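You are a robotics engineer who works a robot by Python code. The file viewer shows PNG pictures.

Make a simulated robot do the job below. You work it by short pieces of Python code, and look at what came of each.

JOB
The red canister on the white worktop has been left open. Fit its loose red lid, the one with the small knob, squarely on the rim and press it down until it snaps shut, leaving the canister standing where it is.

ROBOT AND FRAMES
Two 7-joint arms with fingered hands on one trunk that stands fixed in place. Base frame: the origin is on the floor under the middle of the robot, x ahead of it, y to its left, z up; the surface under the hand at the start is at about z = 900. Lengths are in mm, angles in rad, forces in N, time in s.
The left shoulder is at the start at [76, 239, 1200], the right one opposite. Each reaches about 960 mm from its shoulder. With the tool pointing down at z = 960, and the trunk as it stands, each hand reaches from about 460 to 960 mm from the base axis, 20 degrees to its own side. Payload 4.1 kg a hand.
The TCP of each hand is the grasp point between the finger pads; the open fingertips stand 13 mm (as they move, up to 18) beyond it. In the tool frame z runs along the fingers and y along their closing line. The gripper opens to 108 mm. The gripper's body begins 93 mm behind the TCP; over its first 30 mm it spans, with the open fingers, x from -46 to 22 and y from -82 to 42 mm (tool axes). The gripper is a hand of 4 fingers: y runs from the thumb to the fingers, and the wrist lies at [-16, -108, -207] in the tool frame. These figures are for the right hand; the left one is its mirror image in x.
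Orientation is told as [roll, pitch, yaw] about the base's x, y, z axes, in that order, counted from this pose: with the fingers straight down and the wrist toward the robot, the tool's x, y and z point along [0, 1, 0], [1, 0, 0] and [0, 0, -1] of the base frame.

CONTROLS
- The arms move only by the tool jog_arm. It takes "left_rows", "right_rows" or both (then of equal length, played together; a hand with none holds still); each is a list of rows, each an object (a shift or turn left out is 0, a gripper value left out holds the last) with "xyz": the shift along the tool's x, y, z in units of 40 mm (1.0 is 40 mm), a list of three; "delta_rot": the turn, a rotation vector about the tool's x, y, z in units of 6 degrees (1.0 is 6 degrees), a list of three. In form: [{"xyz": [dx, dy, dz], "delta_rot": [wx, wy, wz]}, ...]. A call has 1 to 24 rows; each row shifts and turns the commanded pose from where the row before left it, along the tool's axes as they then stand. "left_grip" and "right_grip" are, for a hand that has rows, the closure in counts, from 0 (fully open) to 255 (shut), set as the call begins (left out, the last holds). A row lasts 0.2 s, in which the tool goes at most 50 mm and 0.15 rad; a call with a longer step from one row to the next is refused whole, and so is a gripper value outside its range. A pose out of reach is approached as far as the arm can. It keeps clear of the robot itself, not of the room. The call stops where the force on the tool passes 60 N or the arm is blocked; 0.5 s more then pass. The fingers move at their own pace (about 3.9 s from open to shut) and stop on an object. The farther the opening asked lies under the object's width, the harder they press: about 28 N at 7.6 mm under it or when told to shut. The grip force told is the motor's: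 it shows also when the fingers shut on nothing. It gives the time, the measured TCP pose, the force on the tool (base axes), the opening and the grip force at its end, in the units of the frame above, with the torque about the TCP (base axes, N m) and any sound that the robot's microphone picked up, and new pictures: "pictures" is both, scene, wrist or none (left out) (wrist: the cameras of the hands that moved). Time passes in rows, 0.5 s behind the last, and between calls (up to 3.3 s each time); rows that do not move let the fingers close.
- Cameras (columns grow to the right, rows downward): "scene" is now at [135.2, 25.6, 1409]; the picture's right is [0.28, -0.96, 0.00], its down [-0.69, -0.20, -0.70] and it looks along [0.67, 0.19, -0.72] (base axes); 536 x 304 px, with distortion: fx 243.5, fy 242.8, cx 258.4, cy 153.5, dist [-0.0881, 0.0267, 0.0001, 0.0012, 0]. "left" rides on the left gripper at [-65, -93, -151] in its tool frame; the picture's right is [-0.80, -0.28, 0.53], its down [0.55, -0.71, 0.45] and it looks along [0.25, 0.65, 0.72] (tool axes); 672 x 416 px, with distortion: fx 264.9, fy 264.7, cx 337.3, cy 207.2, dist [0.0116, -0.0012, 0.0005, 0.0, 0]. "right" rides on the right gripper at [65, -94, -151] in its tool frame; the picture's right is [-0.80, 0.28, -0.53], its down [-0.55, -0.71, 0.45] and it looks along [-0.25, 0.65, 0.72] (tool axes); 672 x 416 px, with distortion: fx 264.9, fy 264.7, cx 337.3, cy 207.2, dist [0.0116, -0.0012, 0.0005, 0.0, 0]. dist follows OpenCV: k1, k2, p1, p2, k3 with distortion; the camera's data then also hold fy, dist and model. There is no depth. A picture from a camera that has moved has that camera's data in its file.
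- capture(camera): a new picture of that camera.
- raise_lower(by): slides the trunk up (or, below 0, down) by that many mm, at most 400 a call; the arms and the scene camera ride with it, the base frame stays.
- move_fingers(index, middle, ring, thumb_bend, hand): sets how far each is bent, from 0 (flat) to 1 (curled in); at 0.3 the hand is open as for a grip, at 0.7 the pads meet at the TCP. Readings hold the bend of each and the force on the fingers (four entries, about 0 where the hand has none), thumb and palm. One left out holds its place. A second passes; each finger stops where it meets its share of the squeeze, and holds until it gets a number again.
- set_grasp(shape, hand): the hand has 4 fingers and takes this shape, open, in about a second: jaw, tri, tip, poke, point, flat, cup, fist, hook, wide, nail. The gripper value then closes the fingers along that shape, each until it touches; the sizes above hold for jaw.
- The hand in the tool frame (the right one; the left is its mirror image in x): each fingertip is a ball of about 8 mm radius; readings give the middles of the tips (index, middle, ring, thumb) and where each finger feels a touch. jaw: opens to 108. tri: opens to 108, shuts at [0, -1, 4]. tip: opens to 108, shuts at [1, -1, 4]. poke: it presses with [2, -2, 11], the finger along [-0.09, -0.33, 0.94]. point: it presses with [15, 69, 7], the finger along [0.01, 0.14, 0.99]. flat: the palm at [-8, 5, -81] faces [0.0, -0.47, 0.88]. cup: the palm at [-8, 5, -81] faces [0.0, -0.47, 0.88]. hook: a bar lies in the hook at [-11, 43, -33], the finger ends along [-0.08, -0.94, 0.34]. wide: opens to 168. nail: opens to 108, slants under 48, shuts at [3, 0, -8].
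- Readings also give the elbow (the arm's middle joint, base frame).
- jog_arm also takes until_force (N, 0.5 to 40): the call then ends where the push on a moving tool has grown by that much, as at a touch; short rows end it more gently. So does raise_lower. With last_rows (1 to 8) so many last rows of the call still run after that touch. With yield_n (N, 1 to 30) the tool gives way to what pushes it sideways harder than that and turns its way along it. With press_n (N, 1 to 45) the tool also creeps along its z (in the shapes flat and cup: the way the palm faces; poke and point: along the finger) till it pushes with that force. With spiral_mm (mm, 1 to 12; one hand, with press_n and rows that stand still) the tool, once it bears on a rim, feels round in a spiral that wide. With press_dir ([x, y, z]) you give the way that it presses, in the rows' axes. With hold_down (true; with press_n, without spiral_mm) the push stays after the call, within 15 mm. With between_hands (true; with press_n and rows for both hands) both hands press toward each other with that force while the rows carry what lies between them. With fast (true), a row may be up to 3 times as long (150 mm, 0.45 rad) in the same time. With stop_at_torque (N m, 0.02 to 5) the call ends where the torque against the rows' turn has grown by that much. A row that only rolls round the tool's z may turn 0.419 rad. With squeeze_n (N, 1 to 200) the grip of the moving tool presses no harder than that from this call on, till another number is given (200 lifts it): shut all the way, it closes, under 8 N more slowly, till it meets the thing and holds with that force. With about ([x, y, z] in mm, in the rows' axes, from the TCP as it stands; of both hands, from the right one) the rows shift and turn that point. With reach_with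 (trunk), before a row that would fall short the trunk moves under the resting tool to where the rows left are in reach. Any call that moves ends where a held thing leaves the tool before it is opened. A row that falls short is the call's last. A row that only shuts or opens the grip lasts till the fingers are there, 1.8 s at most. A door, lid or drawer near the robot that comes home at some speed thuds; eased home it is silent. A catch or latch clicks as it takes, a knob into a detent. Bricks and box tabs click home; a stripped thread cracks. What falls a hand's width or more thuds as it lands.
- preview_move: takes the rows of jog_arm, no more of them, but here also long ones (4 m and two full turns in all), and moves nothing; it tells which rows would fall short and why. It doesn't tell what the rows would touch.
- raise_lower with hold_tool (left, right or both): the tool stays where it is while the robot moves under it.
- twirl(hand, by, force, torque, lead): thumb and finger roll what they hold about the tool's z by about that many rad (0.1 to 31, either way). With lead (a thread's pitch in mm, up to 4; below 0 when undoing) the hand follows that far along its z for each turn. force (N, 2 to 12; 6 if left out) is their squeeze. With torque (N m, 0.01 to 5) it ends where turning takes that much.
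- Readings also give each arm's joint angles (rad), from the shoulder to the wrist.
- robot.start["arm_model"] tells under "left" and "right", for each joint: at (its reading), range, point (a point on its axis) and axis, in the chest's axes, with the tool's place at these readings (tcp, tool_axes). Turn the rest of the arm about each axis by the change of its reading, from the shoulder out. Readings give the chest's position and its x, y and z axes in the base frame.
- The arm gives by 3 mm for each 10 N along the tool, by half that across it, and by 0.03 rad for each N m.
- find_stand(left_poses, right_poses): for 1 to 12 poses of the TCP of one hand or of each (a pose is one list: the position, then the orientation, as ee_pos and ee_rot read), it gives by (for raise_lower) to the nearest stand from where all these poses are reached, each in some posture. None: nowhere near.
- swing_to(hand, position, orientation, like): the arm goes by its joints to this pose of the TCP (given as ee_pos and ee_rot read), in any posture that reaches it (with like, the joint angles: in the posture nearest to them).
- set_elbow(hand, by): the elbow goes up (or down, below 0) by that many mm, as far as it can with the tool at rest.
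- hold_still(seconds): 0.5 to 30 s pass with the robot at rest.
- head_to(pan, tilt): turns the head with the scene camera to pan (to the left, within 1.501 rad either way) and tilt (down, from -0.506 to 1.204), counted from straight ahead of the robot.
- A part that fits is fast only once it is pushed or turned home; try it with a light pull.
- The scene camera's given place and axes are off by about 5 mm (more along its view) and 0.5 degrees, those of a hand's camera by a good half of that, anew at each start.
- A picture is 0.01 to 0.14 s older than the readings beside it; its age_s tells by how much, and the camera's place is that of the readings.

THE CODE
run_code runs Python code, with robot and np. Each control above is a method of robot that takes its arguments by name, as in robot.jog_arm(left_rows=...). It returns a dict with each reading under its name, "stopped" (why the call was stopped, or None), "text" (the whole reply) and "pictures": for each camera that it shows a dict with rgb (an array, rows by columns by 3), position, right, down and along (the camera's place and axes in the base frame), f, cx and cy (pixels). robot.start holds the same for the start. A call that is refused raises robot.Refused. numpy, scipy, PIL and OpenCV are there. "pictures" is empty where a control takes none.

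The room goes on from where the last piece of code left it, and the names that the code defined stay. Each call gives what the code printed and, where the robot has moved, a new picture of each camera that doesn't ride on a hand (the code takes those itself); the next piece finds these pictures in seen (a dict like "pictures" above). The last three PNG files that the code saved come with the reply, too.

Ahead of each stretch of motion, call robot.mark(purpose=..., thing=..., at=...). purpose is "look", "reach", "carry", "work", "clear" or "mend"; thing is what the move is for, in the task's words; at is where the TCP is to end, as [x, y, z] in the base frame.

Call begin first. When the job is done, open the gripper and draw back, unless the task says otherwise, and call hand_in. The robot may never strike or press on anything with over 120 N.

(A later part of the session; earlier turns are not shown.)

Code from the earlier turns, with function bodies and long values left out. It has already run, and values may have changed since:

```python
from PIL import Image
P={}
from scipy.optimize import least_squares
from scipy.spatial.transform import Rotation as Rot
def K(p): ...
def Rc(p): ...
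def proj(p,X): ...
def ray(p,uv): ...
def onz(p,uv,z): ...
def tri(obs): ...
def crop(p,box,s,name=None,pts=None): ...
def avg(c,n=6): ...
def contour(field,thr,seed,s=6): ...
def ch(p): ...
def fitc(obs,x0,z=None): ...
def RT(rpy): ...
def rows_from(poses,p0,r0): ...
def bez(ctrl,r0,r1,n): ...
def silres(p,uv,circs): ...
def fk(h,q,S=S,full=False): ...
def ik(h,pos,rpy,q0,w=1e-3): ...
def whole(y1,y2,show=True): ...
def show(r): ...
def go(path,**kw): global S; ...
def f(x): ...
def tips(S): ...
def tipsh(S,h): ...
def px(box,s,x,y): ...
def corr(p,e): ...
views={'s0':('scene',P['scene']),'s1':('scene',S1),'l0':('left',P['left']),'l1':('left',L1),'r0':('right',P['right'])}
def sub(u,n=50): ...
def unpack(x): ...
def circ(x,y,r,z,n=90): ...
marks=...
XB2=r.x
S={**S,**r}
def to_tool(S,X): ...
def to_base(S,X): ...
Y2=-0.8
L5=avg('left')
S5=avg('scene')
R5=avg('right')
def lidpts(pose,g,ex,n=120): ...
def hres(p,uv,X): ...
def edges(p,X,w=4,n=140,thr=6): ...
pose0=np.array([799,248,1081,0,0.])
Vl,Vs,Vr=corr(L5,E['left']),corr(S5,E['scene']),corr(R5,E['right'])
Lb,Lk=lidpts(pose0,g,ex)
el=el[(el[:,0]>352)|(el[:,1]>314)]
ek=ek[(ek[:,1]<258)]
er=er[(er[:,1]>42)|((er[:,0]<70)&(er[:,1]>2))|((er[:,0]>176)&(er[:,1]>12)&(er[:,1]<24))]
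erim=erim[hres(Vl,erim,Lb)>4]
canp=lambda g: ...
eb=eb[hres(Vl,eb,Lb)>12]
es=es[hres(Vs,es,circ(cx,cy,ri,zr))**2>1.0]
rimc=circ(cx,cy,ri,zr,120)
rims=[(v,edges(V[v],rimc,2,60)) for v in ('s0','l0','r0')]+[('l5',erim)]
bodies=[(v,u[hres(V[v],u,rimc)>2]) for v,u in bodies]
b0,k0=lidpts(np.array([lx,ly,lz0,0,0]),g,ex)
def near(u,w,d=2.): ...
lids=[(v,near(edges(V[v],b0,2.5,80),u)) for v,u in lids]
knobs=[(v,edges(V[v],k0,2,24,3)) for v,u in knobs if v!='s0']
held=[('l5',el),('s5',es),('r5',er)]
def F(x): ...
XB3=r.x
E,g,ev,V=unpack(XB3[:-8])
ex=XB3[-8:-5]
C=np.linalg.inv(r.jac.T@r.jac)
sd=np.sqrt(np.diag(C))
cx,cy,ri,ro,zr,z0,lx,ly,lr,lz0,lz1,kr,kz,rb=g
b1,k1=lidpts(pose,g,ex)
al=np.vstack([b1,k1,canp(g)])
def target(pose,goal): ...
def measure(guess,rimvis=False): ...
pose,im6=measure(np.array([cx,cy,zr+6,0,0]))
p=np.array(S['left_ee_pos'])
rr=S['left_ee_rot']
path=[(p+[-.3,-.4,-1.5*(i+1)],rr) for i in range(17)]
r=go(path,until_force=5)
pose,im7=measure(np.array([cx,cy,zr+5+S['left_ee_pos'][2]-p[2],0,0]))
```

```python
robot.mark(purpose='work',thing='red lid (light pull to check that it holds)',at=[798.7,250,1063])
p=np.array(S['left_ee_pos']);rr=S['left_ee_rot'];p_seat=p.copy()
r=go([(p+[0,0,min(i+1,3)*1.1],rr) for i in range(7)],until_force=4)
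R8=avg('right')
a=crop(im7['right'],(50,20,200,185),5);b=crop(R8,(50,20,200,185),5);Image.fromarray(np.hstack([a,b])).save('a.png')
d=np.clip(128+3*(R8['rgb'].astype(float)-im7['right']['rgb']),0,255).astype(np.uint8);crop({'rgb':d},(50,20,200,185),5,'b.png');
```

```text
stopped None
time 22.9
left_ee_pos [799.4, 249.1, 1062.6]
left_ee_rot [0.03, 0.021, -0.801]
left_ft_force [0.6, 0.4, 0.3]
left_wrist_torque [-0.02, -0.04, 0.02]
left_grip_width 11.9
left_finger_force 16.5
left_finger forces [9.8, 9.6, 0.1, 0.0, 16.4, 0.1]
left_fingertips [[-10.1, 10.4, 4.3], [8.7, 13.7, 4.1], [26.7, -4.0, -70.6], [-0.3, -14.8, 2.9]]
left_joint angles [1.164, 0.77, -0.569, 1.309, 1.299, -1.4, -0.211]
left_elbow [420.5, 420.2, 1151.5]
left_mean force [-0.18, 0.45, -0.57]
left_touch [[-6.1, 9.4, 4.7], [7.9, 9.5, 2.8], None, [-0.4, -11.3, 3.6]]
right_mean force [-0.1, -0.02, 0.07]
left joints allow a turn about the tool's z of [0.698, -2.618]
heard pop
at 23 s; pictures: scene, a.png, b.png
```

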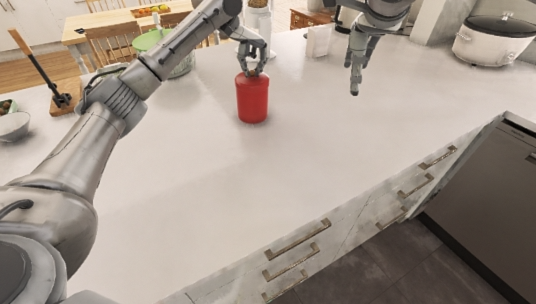

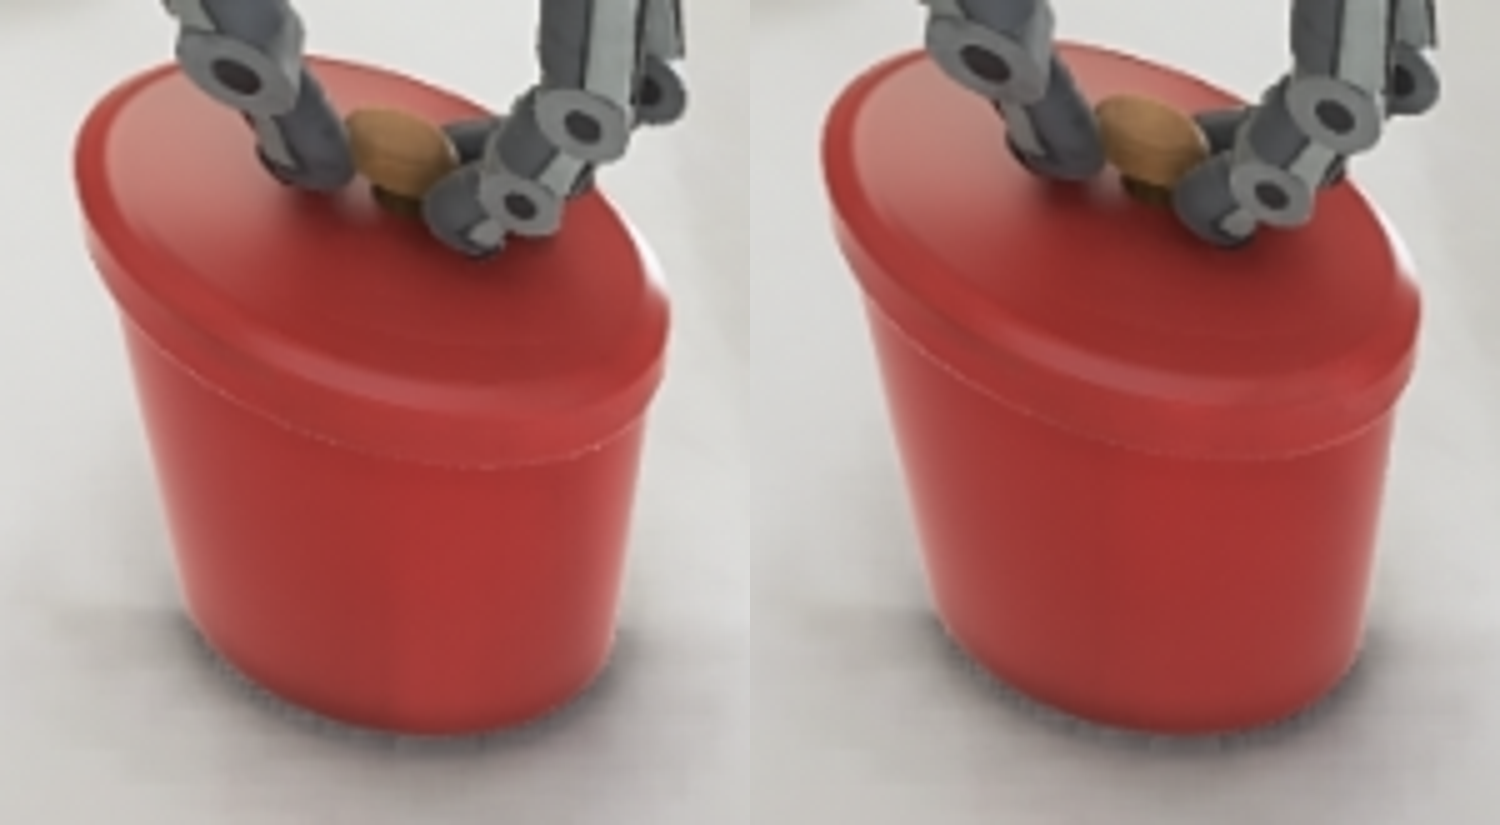

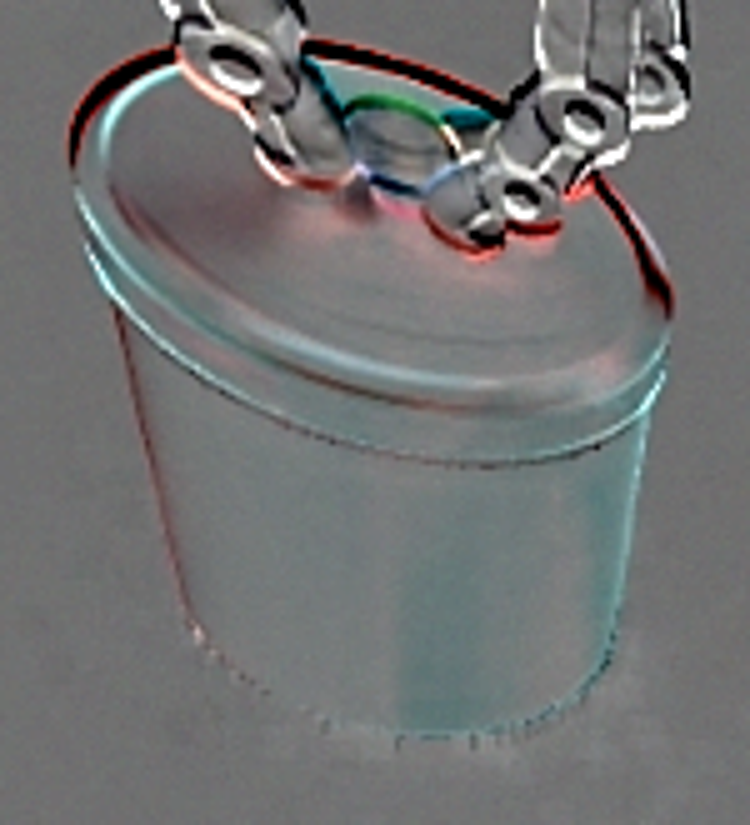

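```python
robot.mark(purpose='mend',thing='red lid (freed by the pull, lifted clear)',at=[799,249.3,1080])
p=np.array(S['left_ee_pos']);rr=S['left_ee_rot']
r=go(bez([p,p+[0,0,18]],rr,rr,5))
pose,im9=measure(np.array([cx,cy,zr+5,0,0]))
d=np.clip(128+3*(im9['right']['rgb'].astype(float)-im6['right']['rgb']),0,255).astype(np.uint8);crop({'rgb':d},(50,10,200,185),5,'b.png');
```

```text
stopped None
time 24.4
left_ee_pos [799.2, 249.6, 1080.7]
left_ee_rot [0.03, 0.021, -0.801]
left_ft_force [-0.4, -0.1, 0.2]
left_wrist_torque [-0.02, 0.0, 0.03]
left_grip_width 11.9
left_finger_force 16.2
left_finger forces [10.0, 9.7, 0.0, 0.0, 16.2, 0.0]
left_fingertips [[-10.1, 10.4, 4.3], [8.7, 13.7, 4.1], [26.7, -4.0, -70.6], [-0.3, -14.8, 2.9]]
left_joint angles [1.194, 0.771, -0.564, 1.299, 1.309, -1.424, -0.208]
left_elbow [422.9, 418.1, 1158.2]
left_touch [[-6.6, 10.2, 5.7], [8.1, 9.7, 2.9], None, [0.0, -10.9, 2.6]]
left joints allow a turn about the tool's z of [0.698, -2.618]
rel [ 0.45 -0.13  5.17] tilt [9.36 3.03] sd [0.34 0.28 0.78 5.41 8.41] cost 57.87603253536476 
 [[ 0.83 -1.18  1.68 -1.16 -0.34  0.27]
 [ 0.33  0.13 -0.05  0.36 -1.03 -0.3 ]
 [ 0.66  0.61  1.15  2.47 -1.95  0.42]]
at 24 s; pictures: scene, a.png, c.png, b.png
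```

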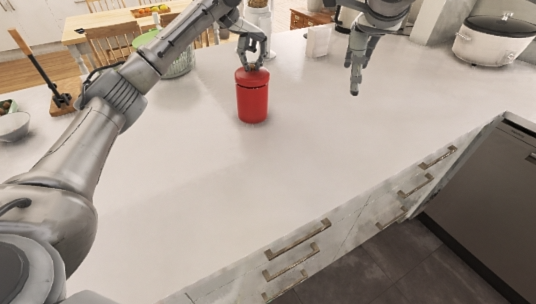

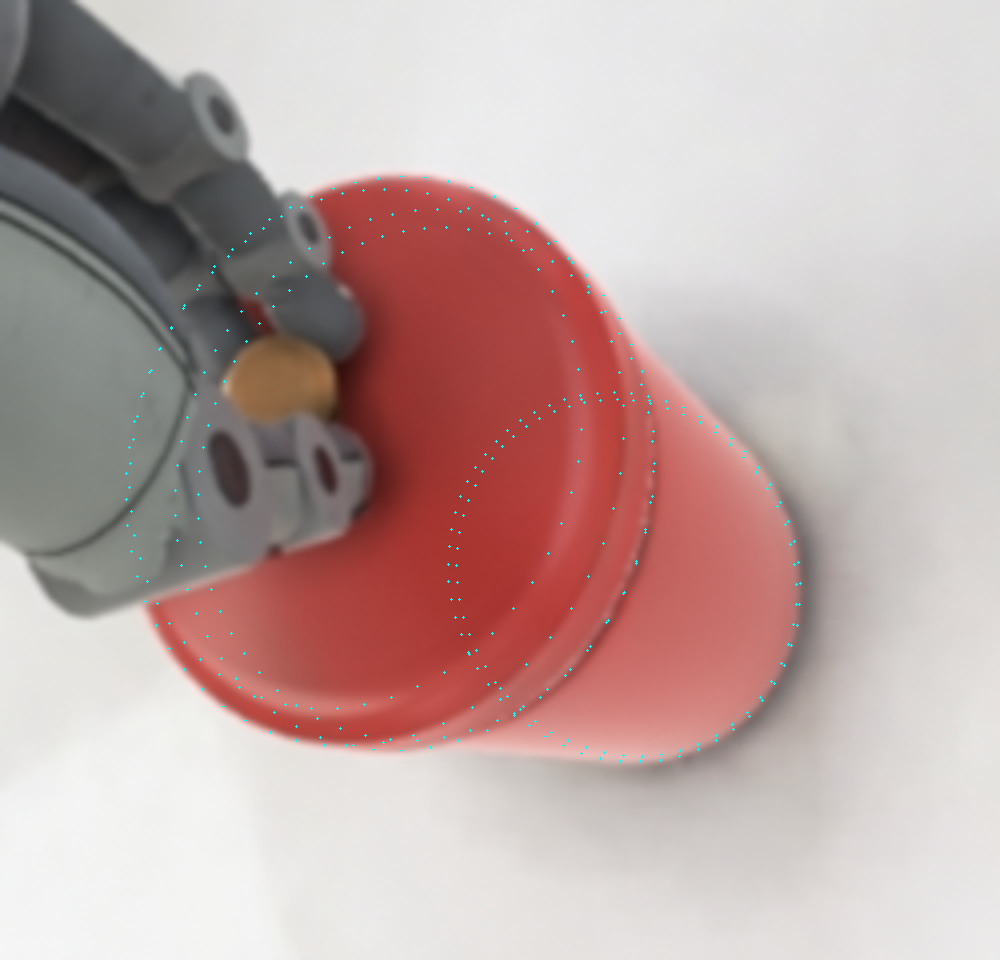

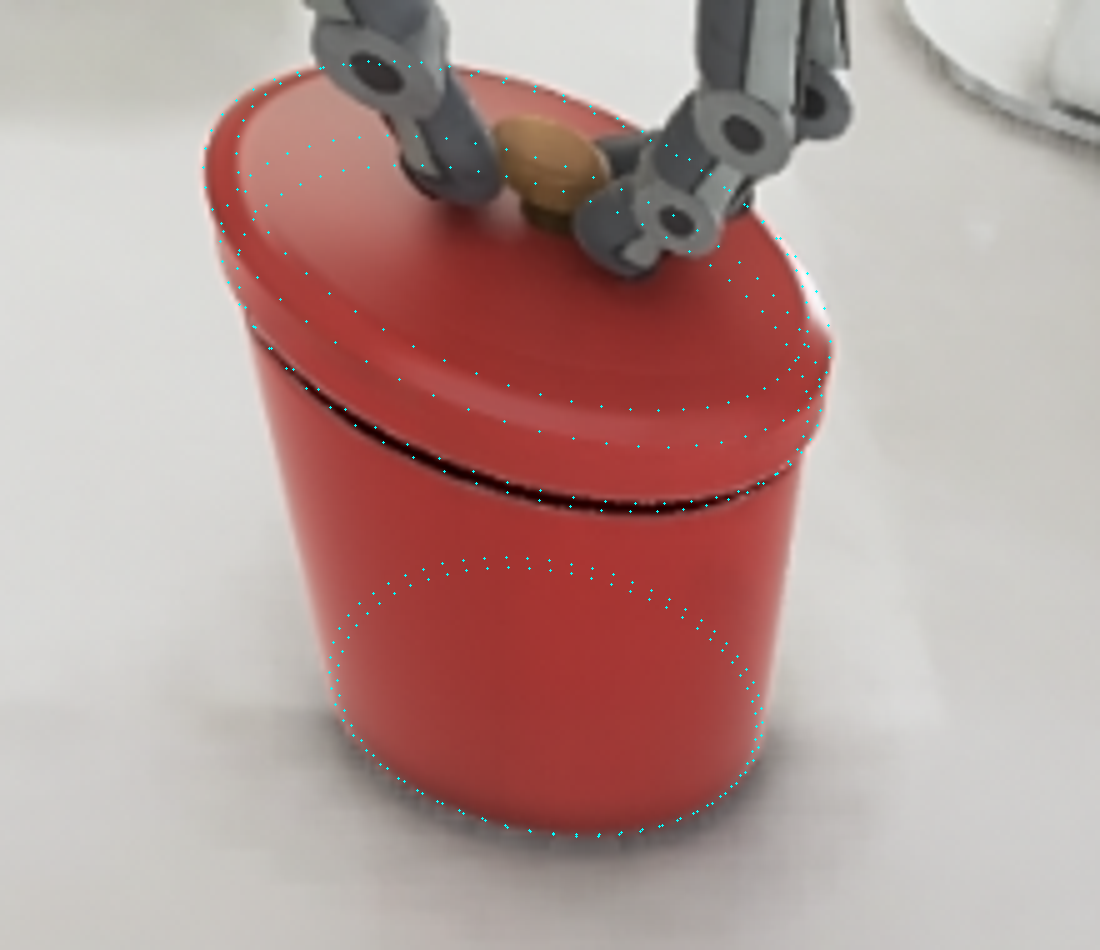

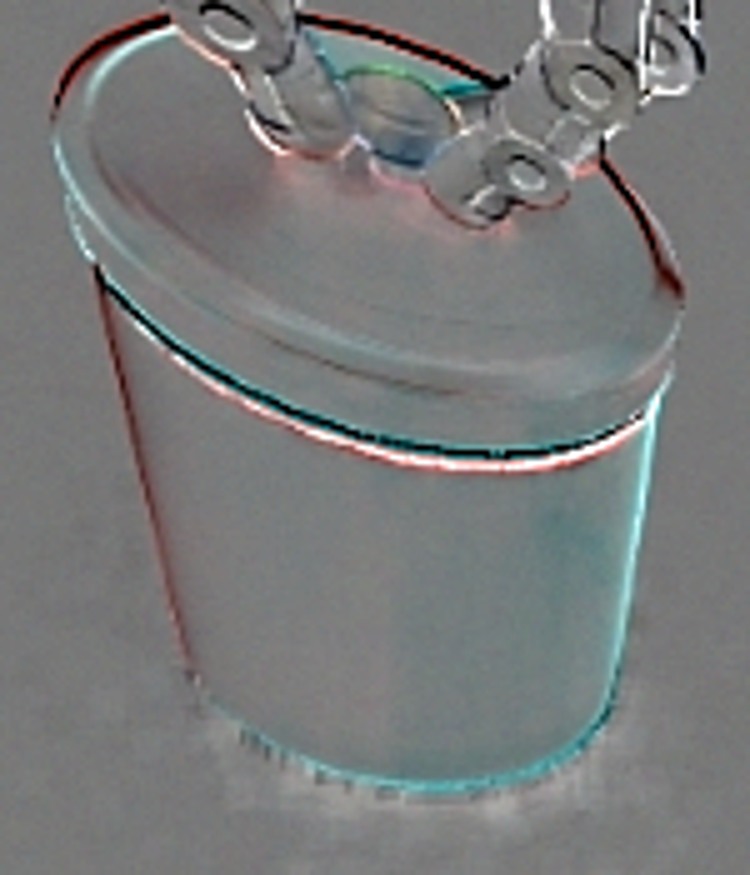

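```python
robot.mark(purpose='work',thing='red lid (press it home on the canister)',at=[799.4,250.2,1057])
p0=np.array(S['left_ee_pos'])
p,rr=target(np.r_[pose[:3],6,3],pose[:3]+[.2,.5,0])
dz=[2,4,6.5,9,12,15,17.5,19.5,21]+[21+1.0*i for i in range(1,15)]
r=go([(p-[0,0,d],rr) for d in dz],until_force=20)
pose,im10=measure(np.array([cx,cy,zr-17,0,0]))
d=np.clip(128+3*(im10['right']['rgb'].astype(float)-im7['right']['rgb']),0,255).astype(np.uint8);crop({'rgb':d},(50,10,200,185),5,'b.png');
```

```text
stopped stopped in row 22 (left hand): the force on the tool changed by as much as was asked; the commanded pose now lies on the row's line, as far along as the tool got
time 29.4
left_ee_pos [799.4, 250.7, 1061.2]
left_ee_rot [0.032, 0.01, -0.802]
left_ft_force [1.2, -0.2, 2.2]
left_wrist_torque [-0.06, -0.01, -0.01]
left_grip_width 10.5
left_finger_force 16.4
left_finger forces [15.3, 7.9, 0.1, 0.0, 18.6, 0.1]
left_fingertips [[-10.1, 10.4, 4.3], [9.6, 12.9, 3.4], [26.7, -4.0, -70.6], [-0.3, -14.8, 2.9]]
left_joint angles [1.152, 0.768, -0.56, 1.312, 1.293, -1.389, -0.216]
left_elbow [422.8, 419.9, 1144.2]
left_touch [[-7.6, 10.2, 7.1], [7.6, 9.9, 2.0], None, [0.3, -10.9, 3.9]]
left joints allow a turn about the tool's z of [0.698, -2.618]
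heard snap
stopped in row 22 (left hand) the force on the tool changed by as much as was asked; the commanded pose now lies on the row's line, as far along as the tool got
rel [  0.74   0.29 -16.15] tilt [-1.13 -6.22] sd [0.34 0.28 0.8  6.13 9.68] cost 47.46019813356261 
 [[ 2.   -0.98  1.43 -2.1  -0.1   0.44]
 [ 0.29  0.34 -0.01  1.24 -1.04 -0.18]
 [ 1.    0.7   0.63  4.72 -1.55  0.56]]
at 29 s; pictures: scene, a.png, c.png, b.png
```

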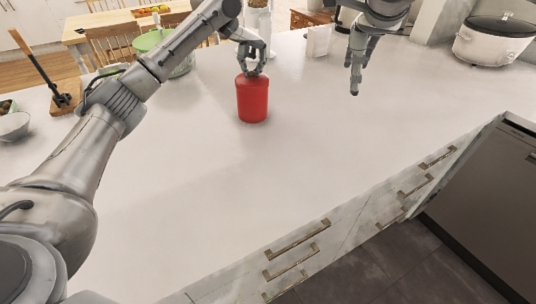

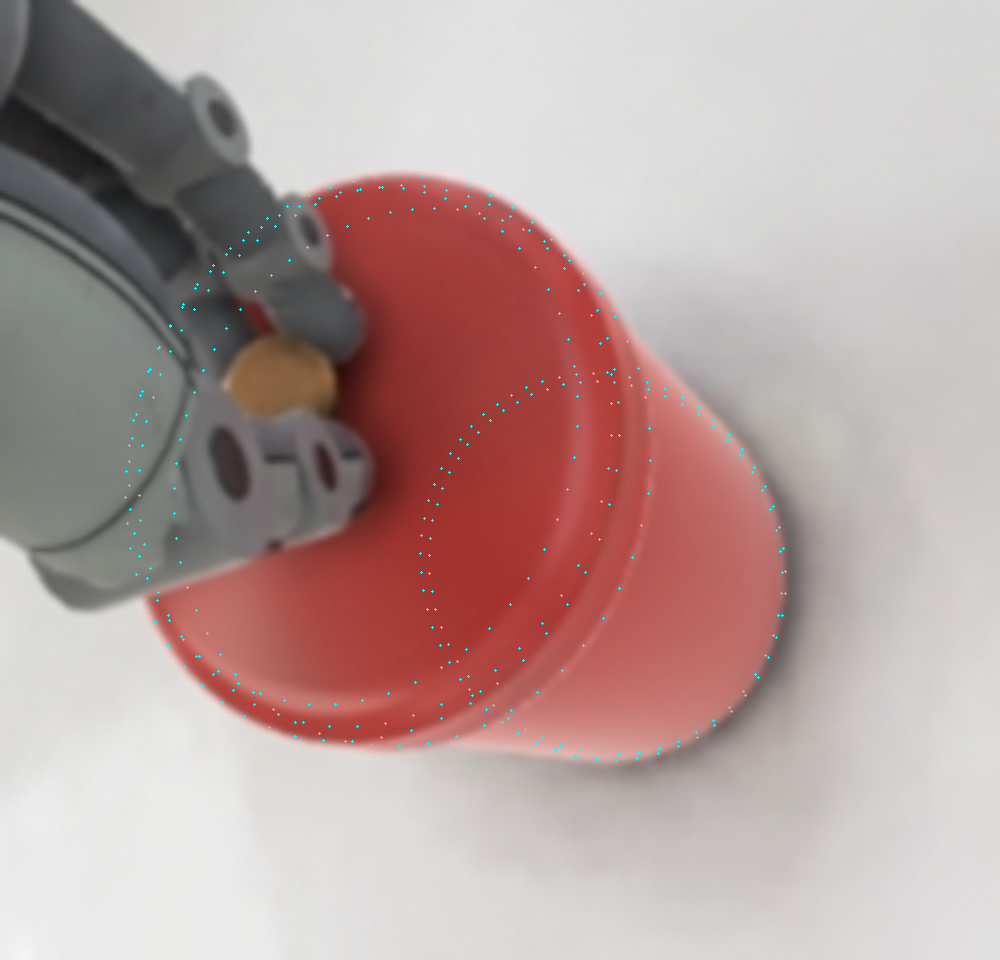

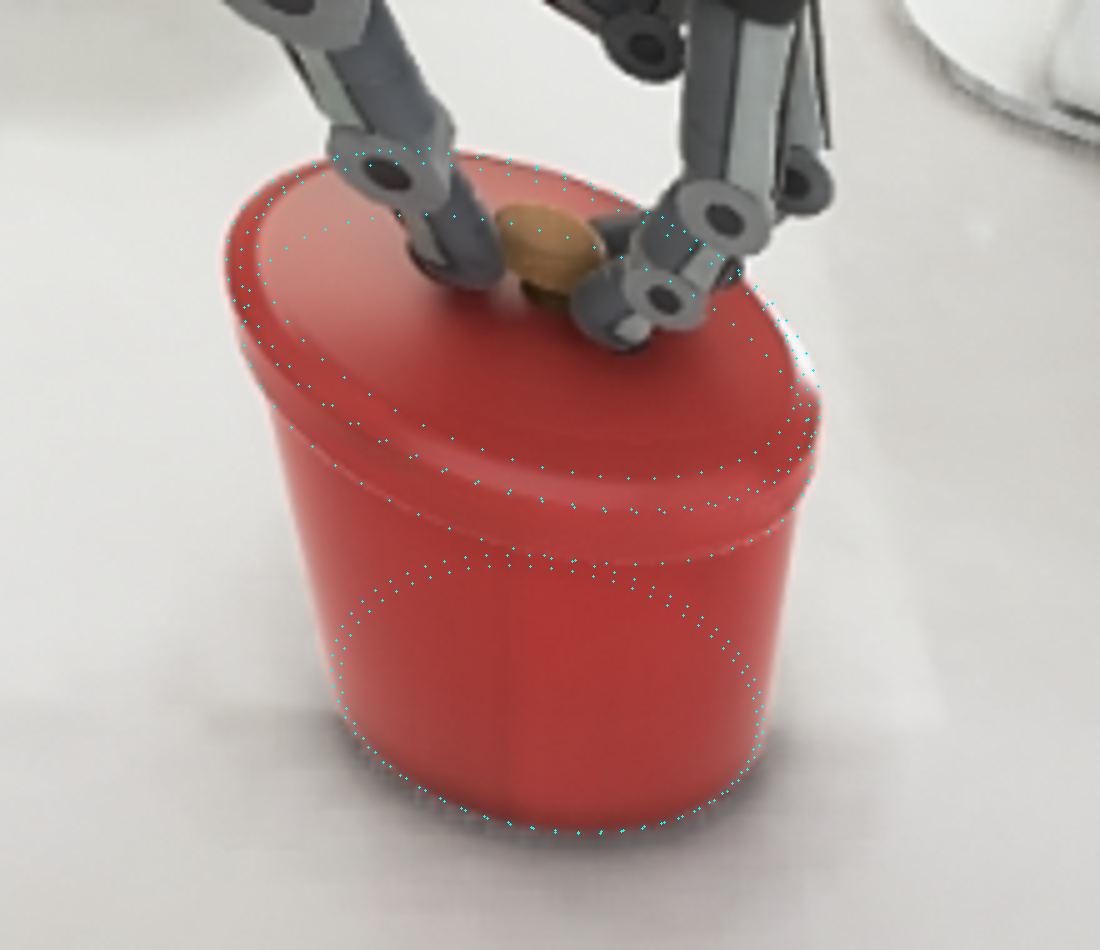

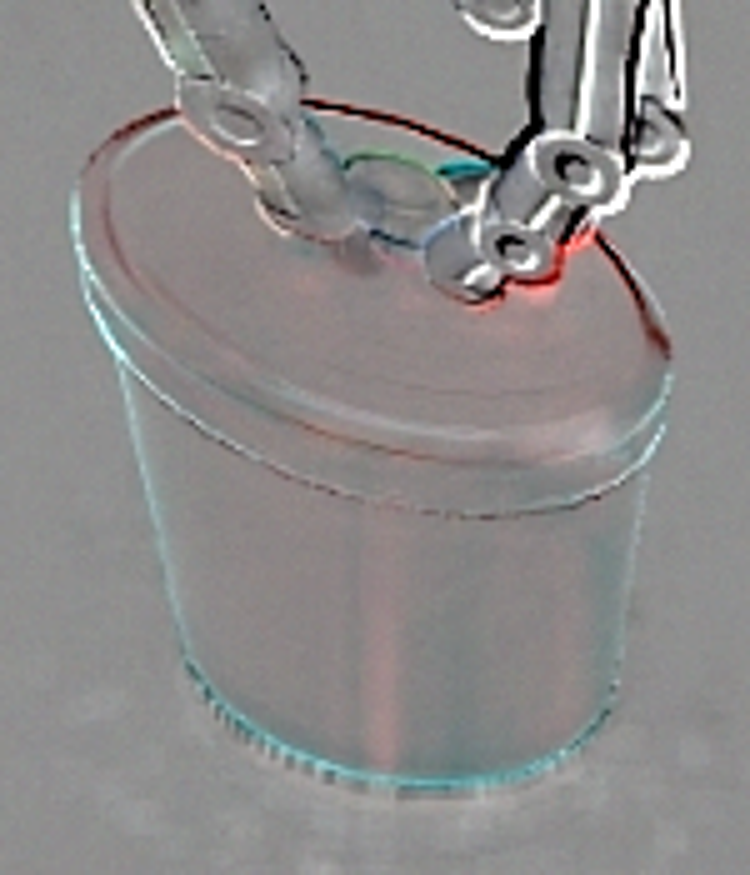

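```python
robot.mark(purpose='clear',thing='red lid',at=[730,320,1180])
r=robot.jog_arm(left_rows=[{'xyz':[0,0,0]}]*3,left_grip=150);S={**S,**r};show(r)
R11=avg('right');crop(R11,(20,0,240,190),5,'c.png');
```

```text
stopped None
time 31.7
left_ee_pos [798.9, 251.0, 1061.0]
left_ee_rot [0.032, 0.01, -0.802]
left_ft_force [0.4, -0.5, 0.2]
left_wrist_torque [0.01, 0.02, 0.02]
left_grip_width 46.5
left_finger_force 0.1
left_finger forces [0.0, 0.0, 0.0, 0.1, 0.1, 0.1]
left_fingertips [[-9.5, 30.2, 4.2], [10.3, 29.3, 3.6], [27.4, -6.3, -59.8], [4.2, -30.4, 3.1]]
left_joint angles [1.15, 0.771, -0.56, 1.319, 1.293, -1.389, -0.215]
left_elbow [419.2, 423.2, 1147.0]
left_mean force [0.14, 0.02, 0.68]
right_mean force [0.02, -0.11, 0.0]
left joints allow a turn about the tool's z of [0.698, -2.618]
at 32 s; pictures: scene, c.png
```

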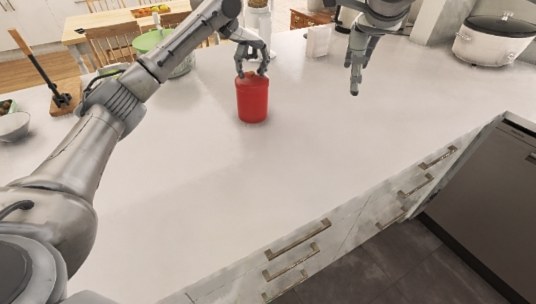

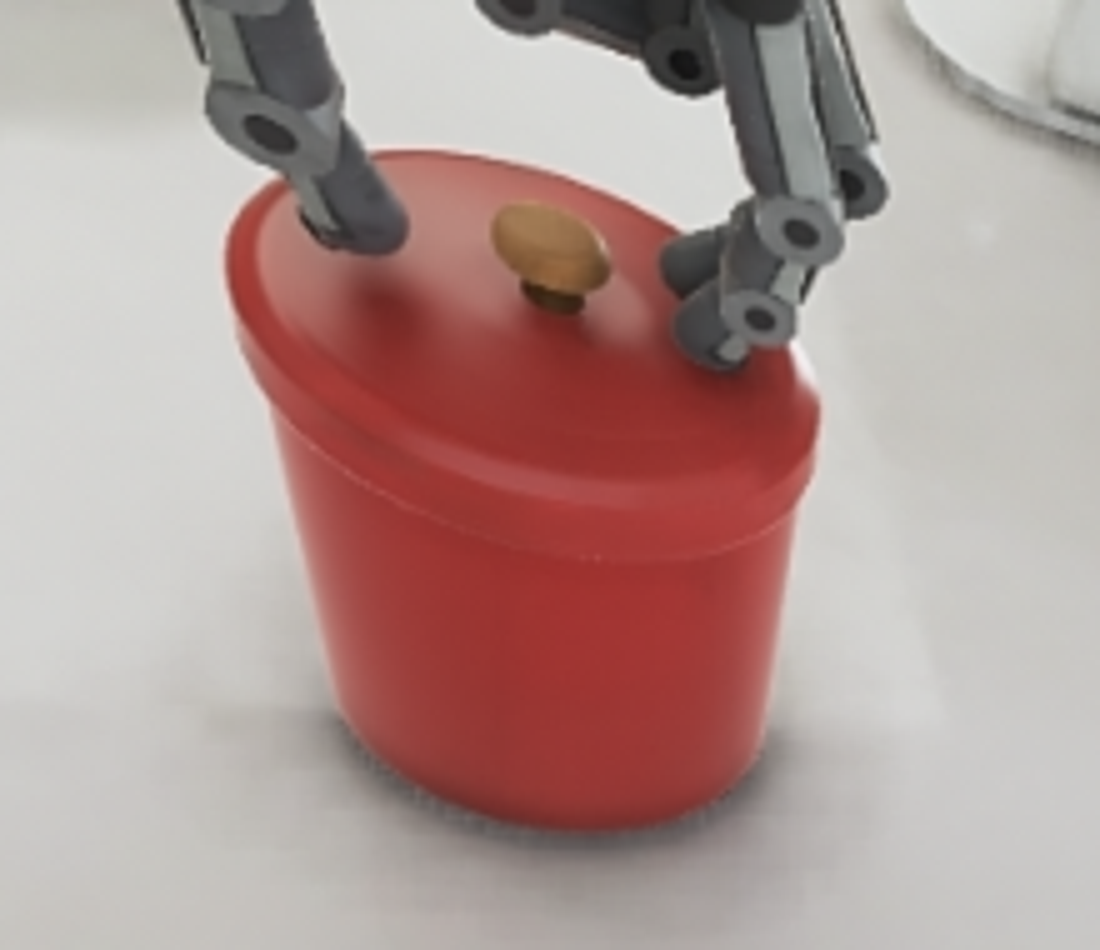

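```python
robot.mark(purpose='clear',thing='red lid',at=[700,320,1185])
p=np.array(S['left_ee_pos'])
r=go(bez([p,p+[0,0,100],[700,320,1185]],S['left_ee_rot'],[0,0,Y2],11),left_grip=0)
im={c:avg(c) for c in ('left','scene','right')}
crop(im['left'],(0,0,672,416),2,'a.png')
a=crop(R11,(50,10,200,185),5);b=crop(im['right'],(50,10,200,185),5);Image.fromarray(np.hstack([a,b])).save('b.png')
a=crop(P['scene'],(0,0,536,200),3);b=crop(im['scene'],(0,0,536,200),3);Image.fromarray(np.vstack([a,b])).save('c.png')
```

```text
stopped None
time 34.3
left_ee_pos [699.7, 318.6, 1183.0]
left_ee_rot [0.003, 0.001, -0.797]
left_ft_force [-0.2, 0.1, -0.5]
left_wrist_torque [0.0, -0.03, 0.0]
left_grip_width 106.2
left_finger_force 0.1
left_finger forces [0.0, 0.0, 0.0, 0.0, 0.0, 0.0]
left_fingertips [[-10.2, 62.5, 2.5], [10.5, 61.2, 3.8], [27.4, -6.3, -59.8], [6.9, -60.5, 2.2]]
left_joint angles [1.133, 1.023, -0.365, 1.602, 1.51, -1.616, -0.079]
left_elbow [367.6, 501.7, 1188.0]
left joints allow a turn about the tool's z of [1.222, -3.316]
at 34 s; pictures: scene, a.png, b.png, c.png
```

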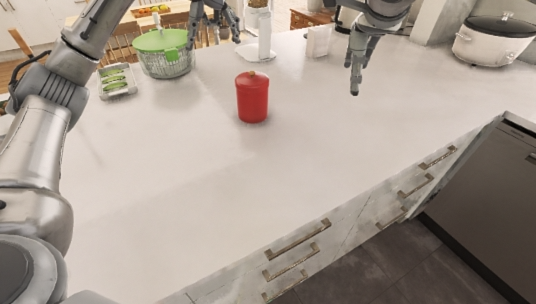

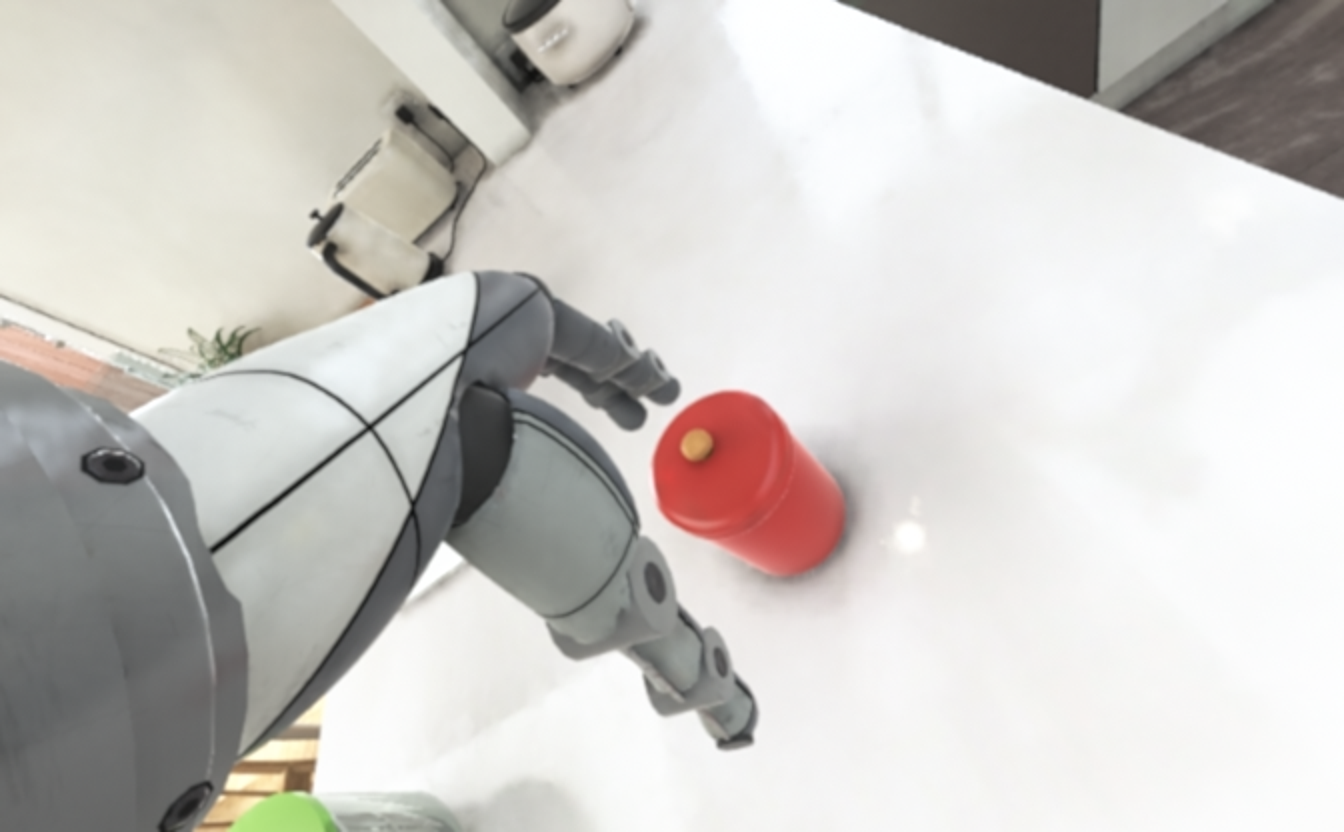

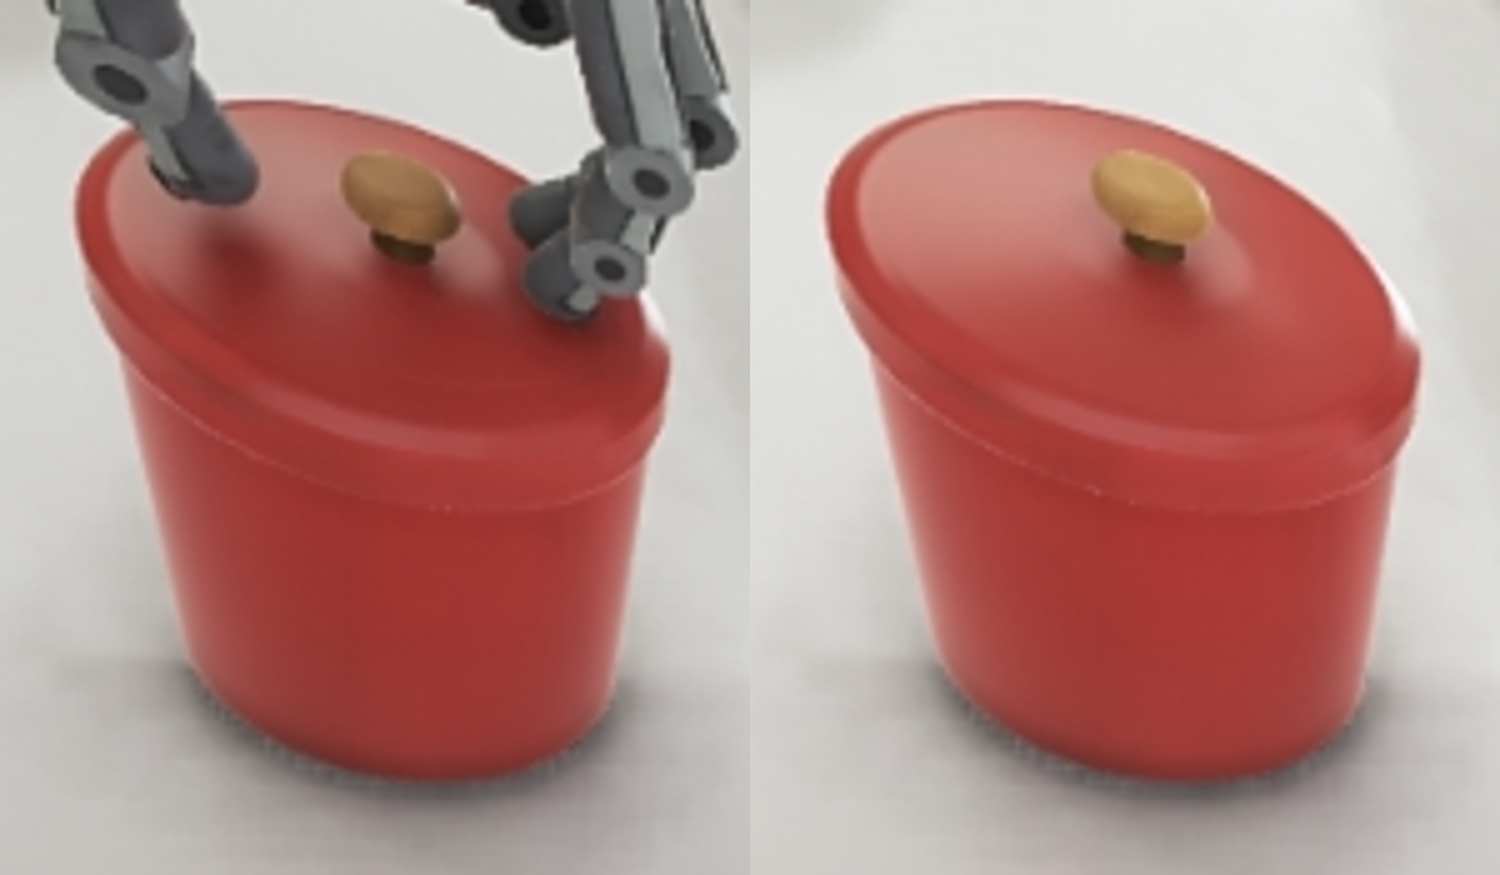

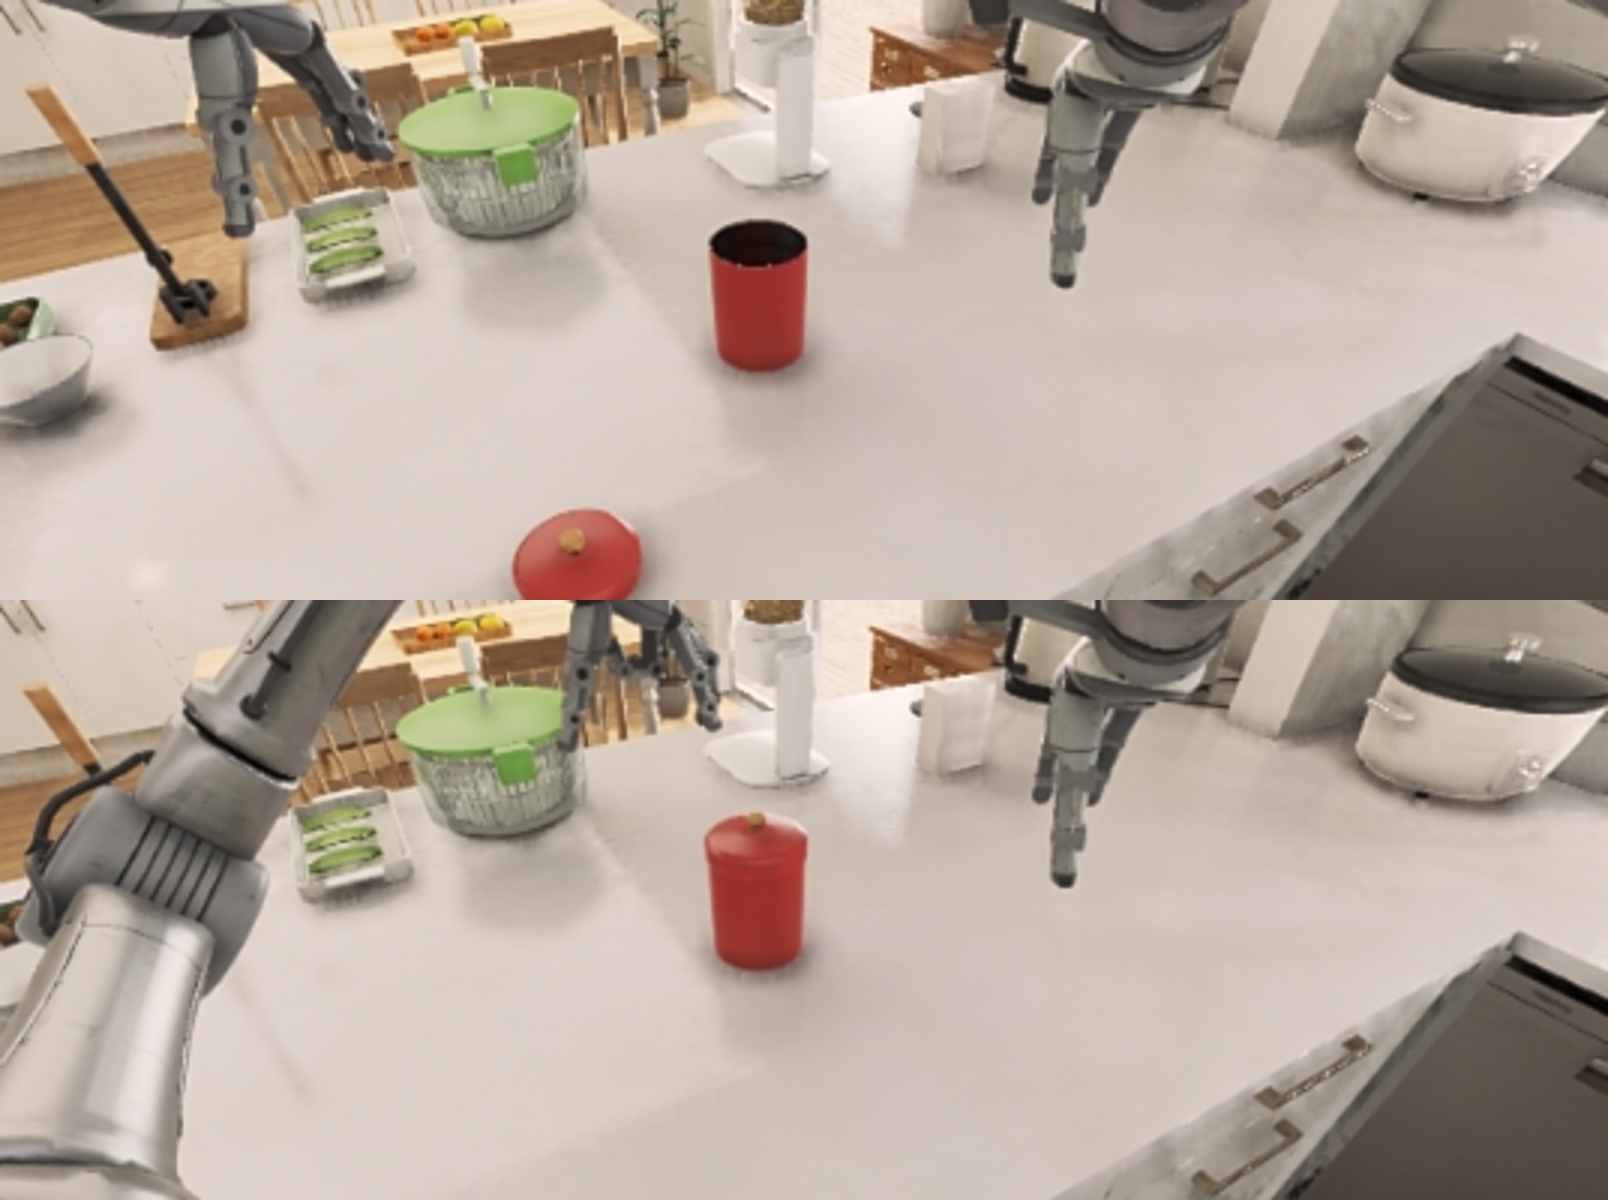

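Request:
hand_in()

```text
Handed in.
```

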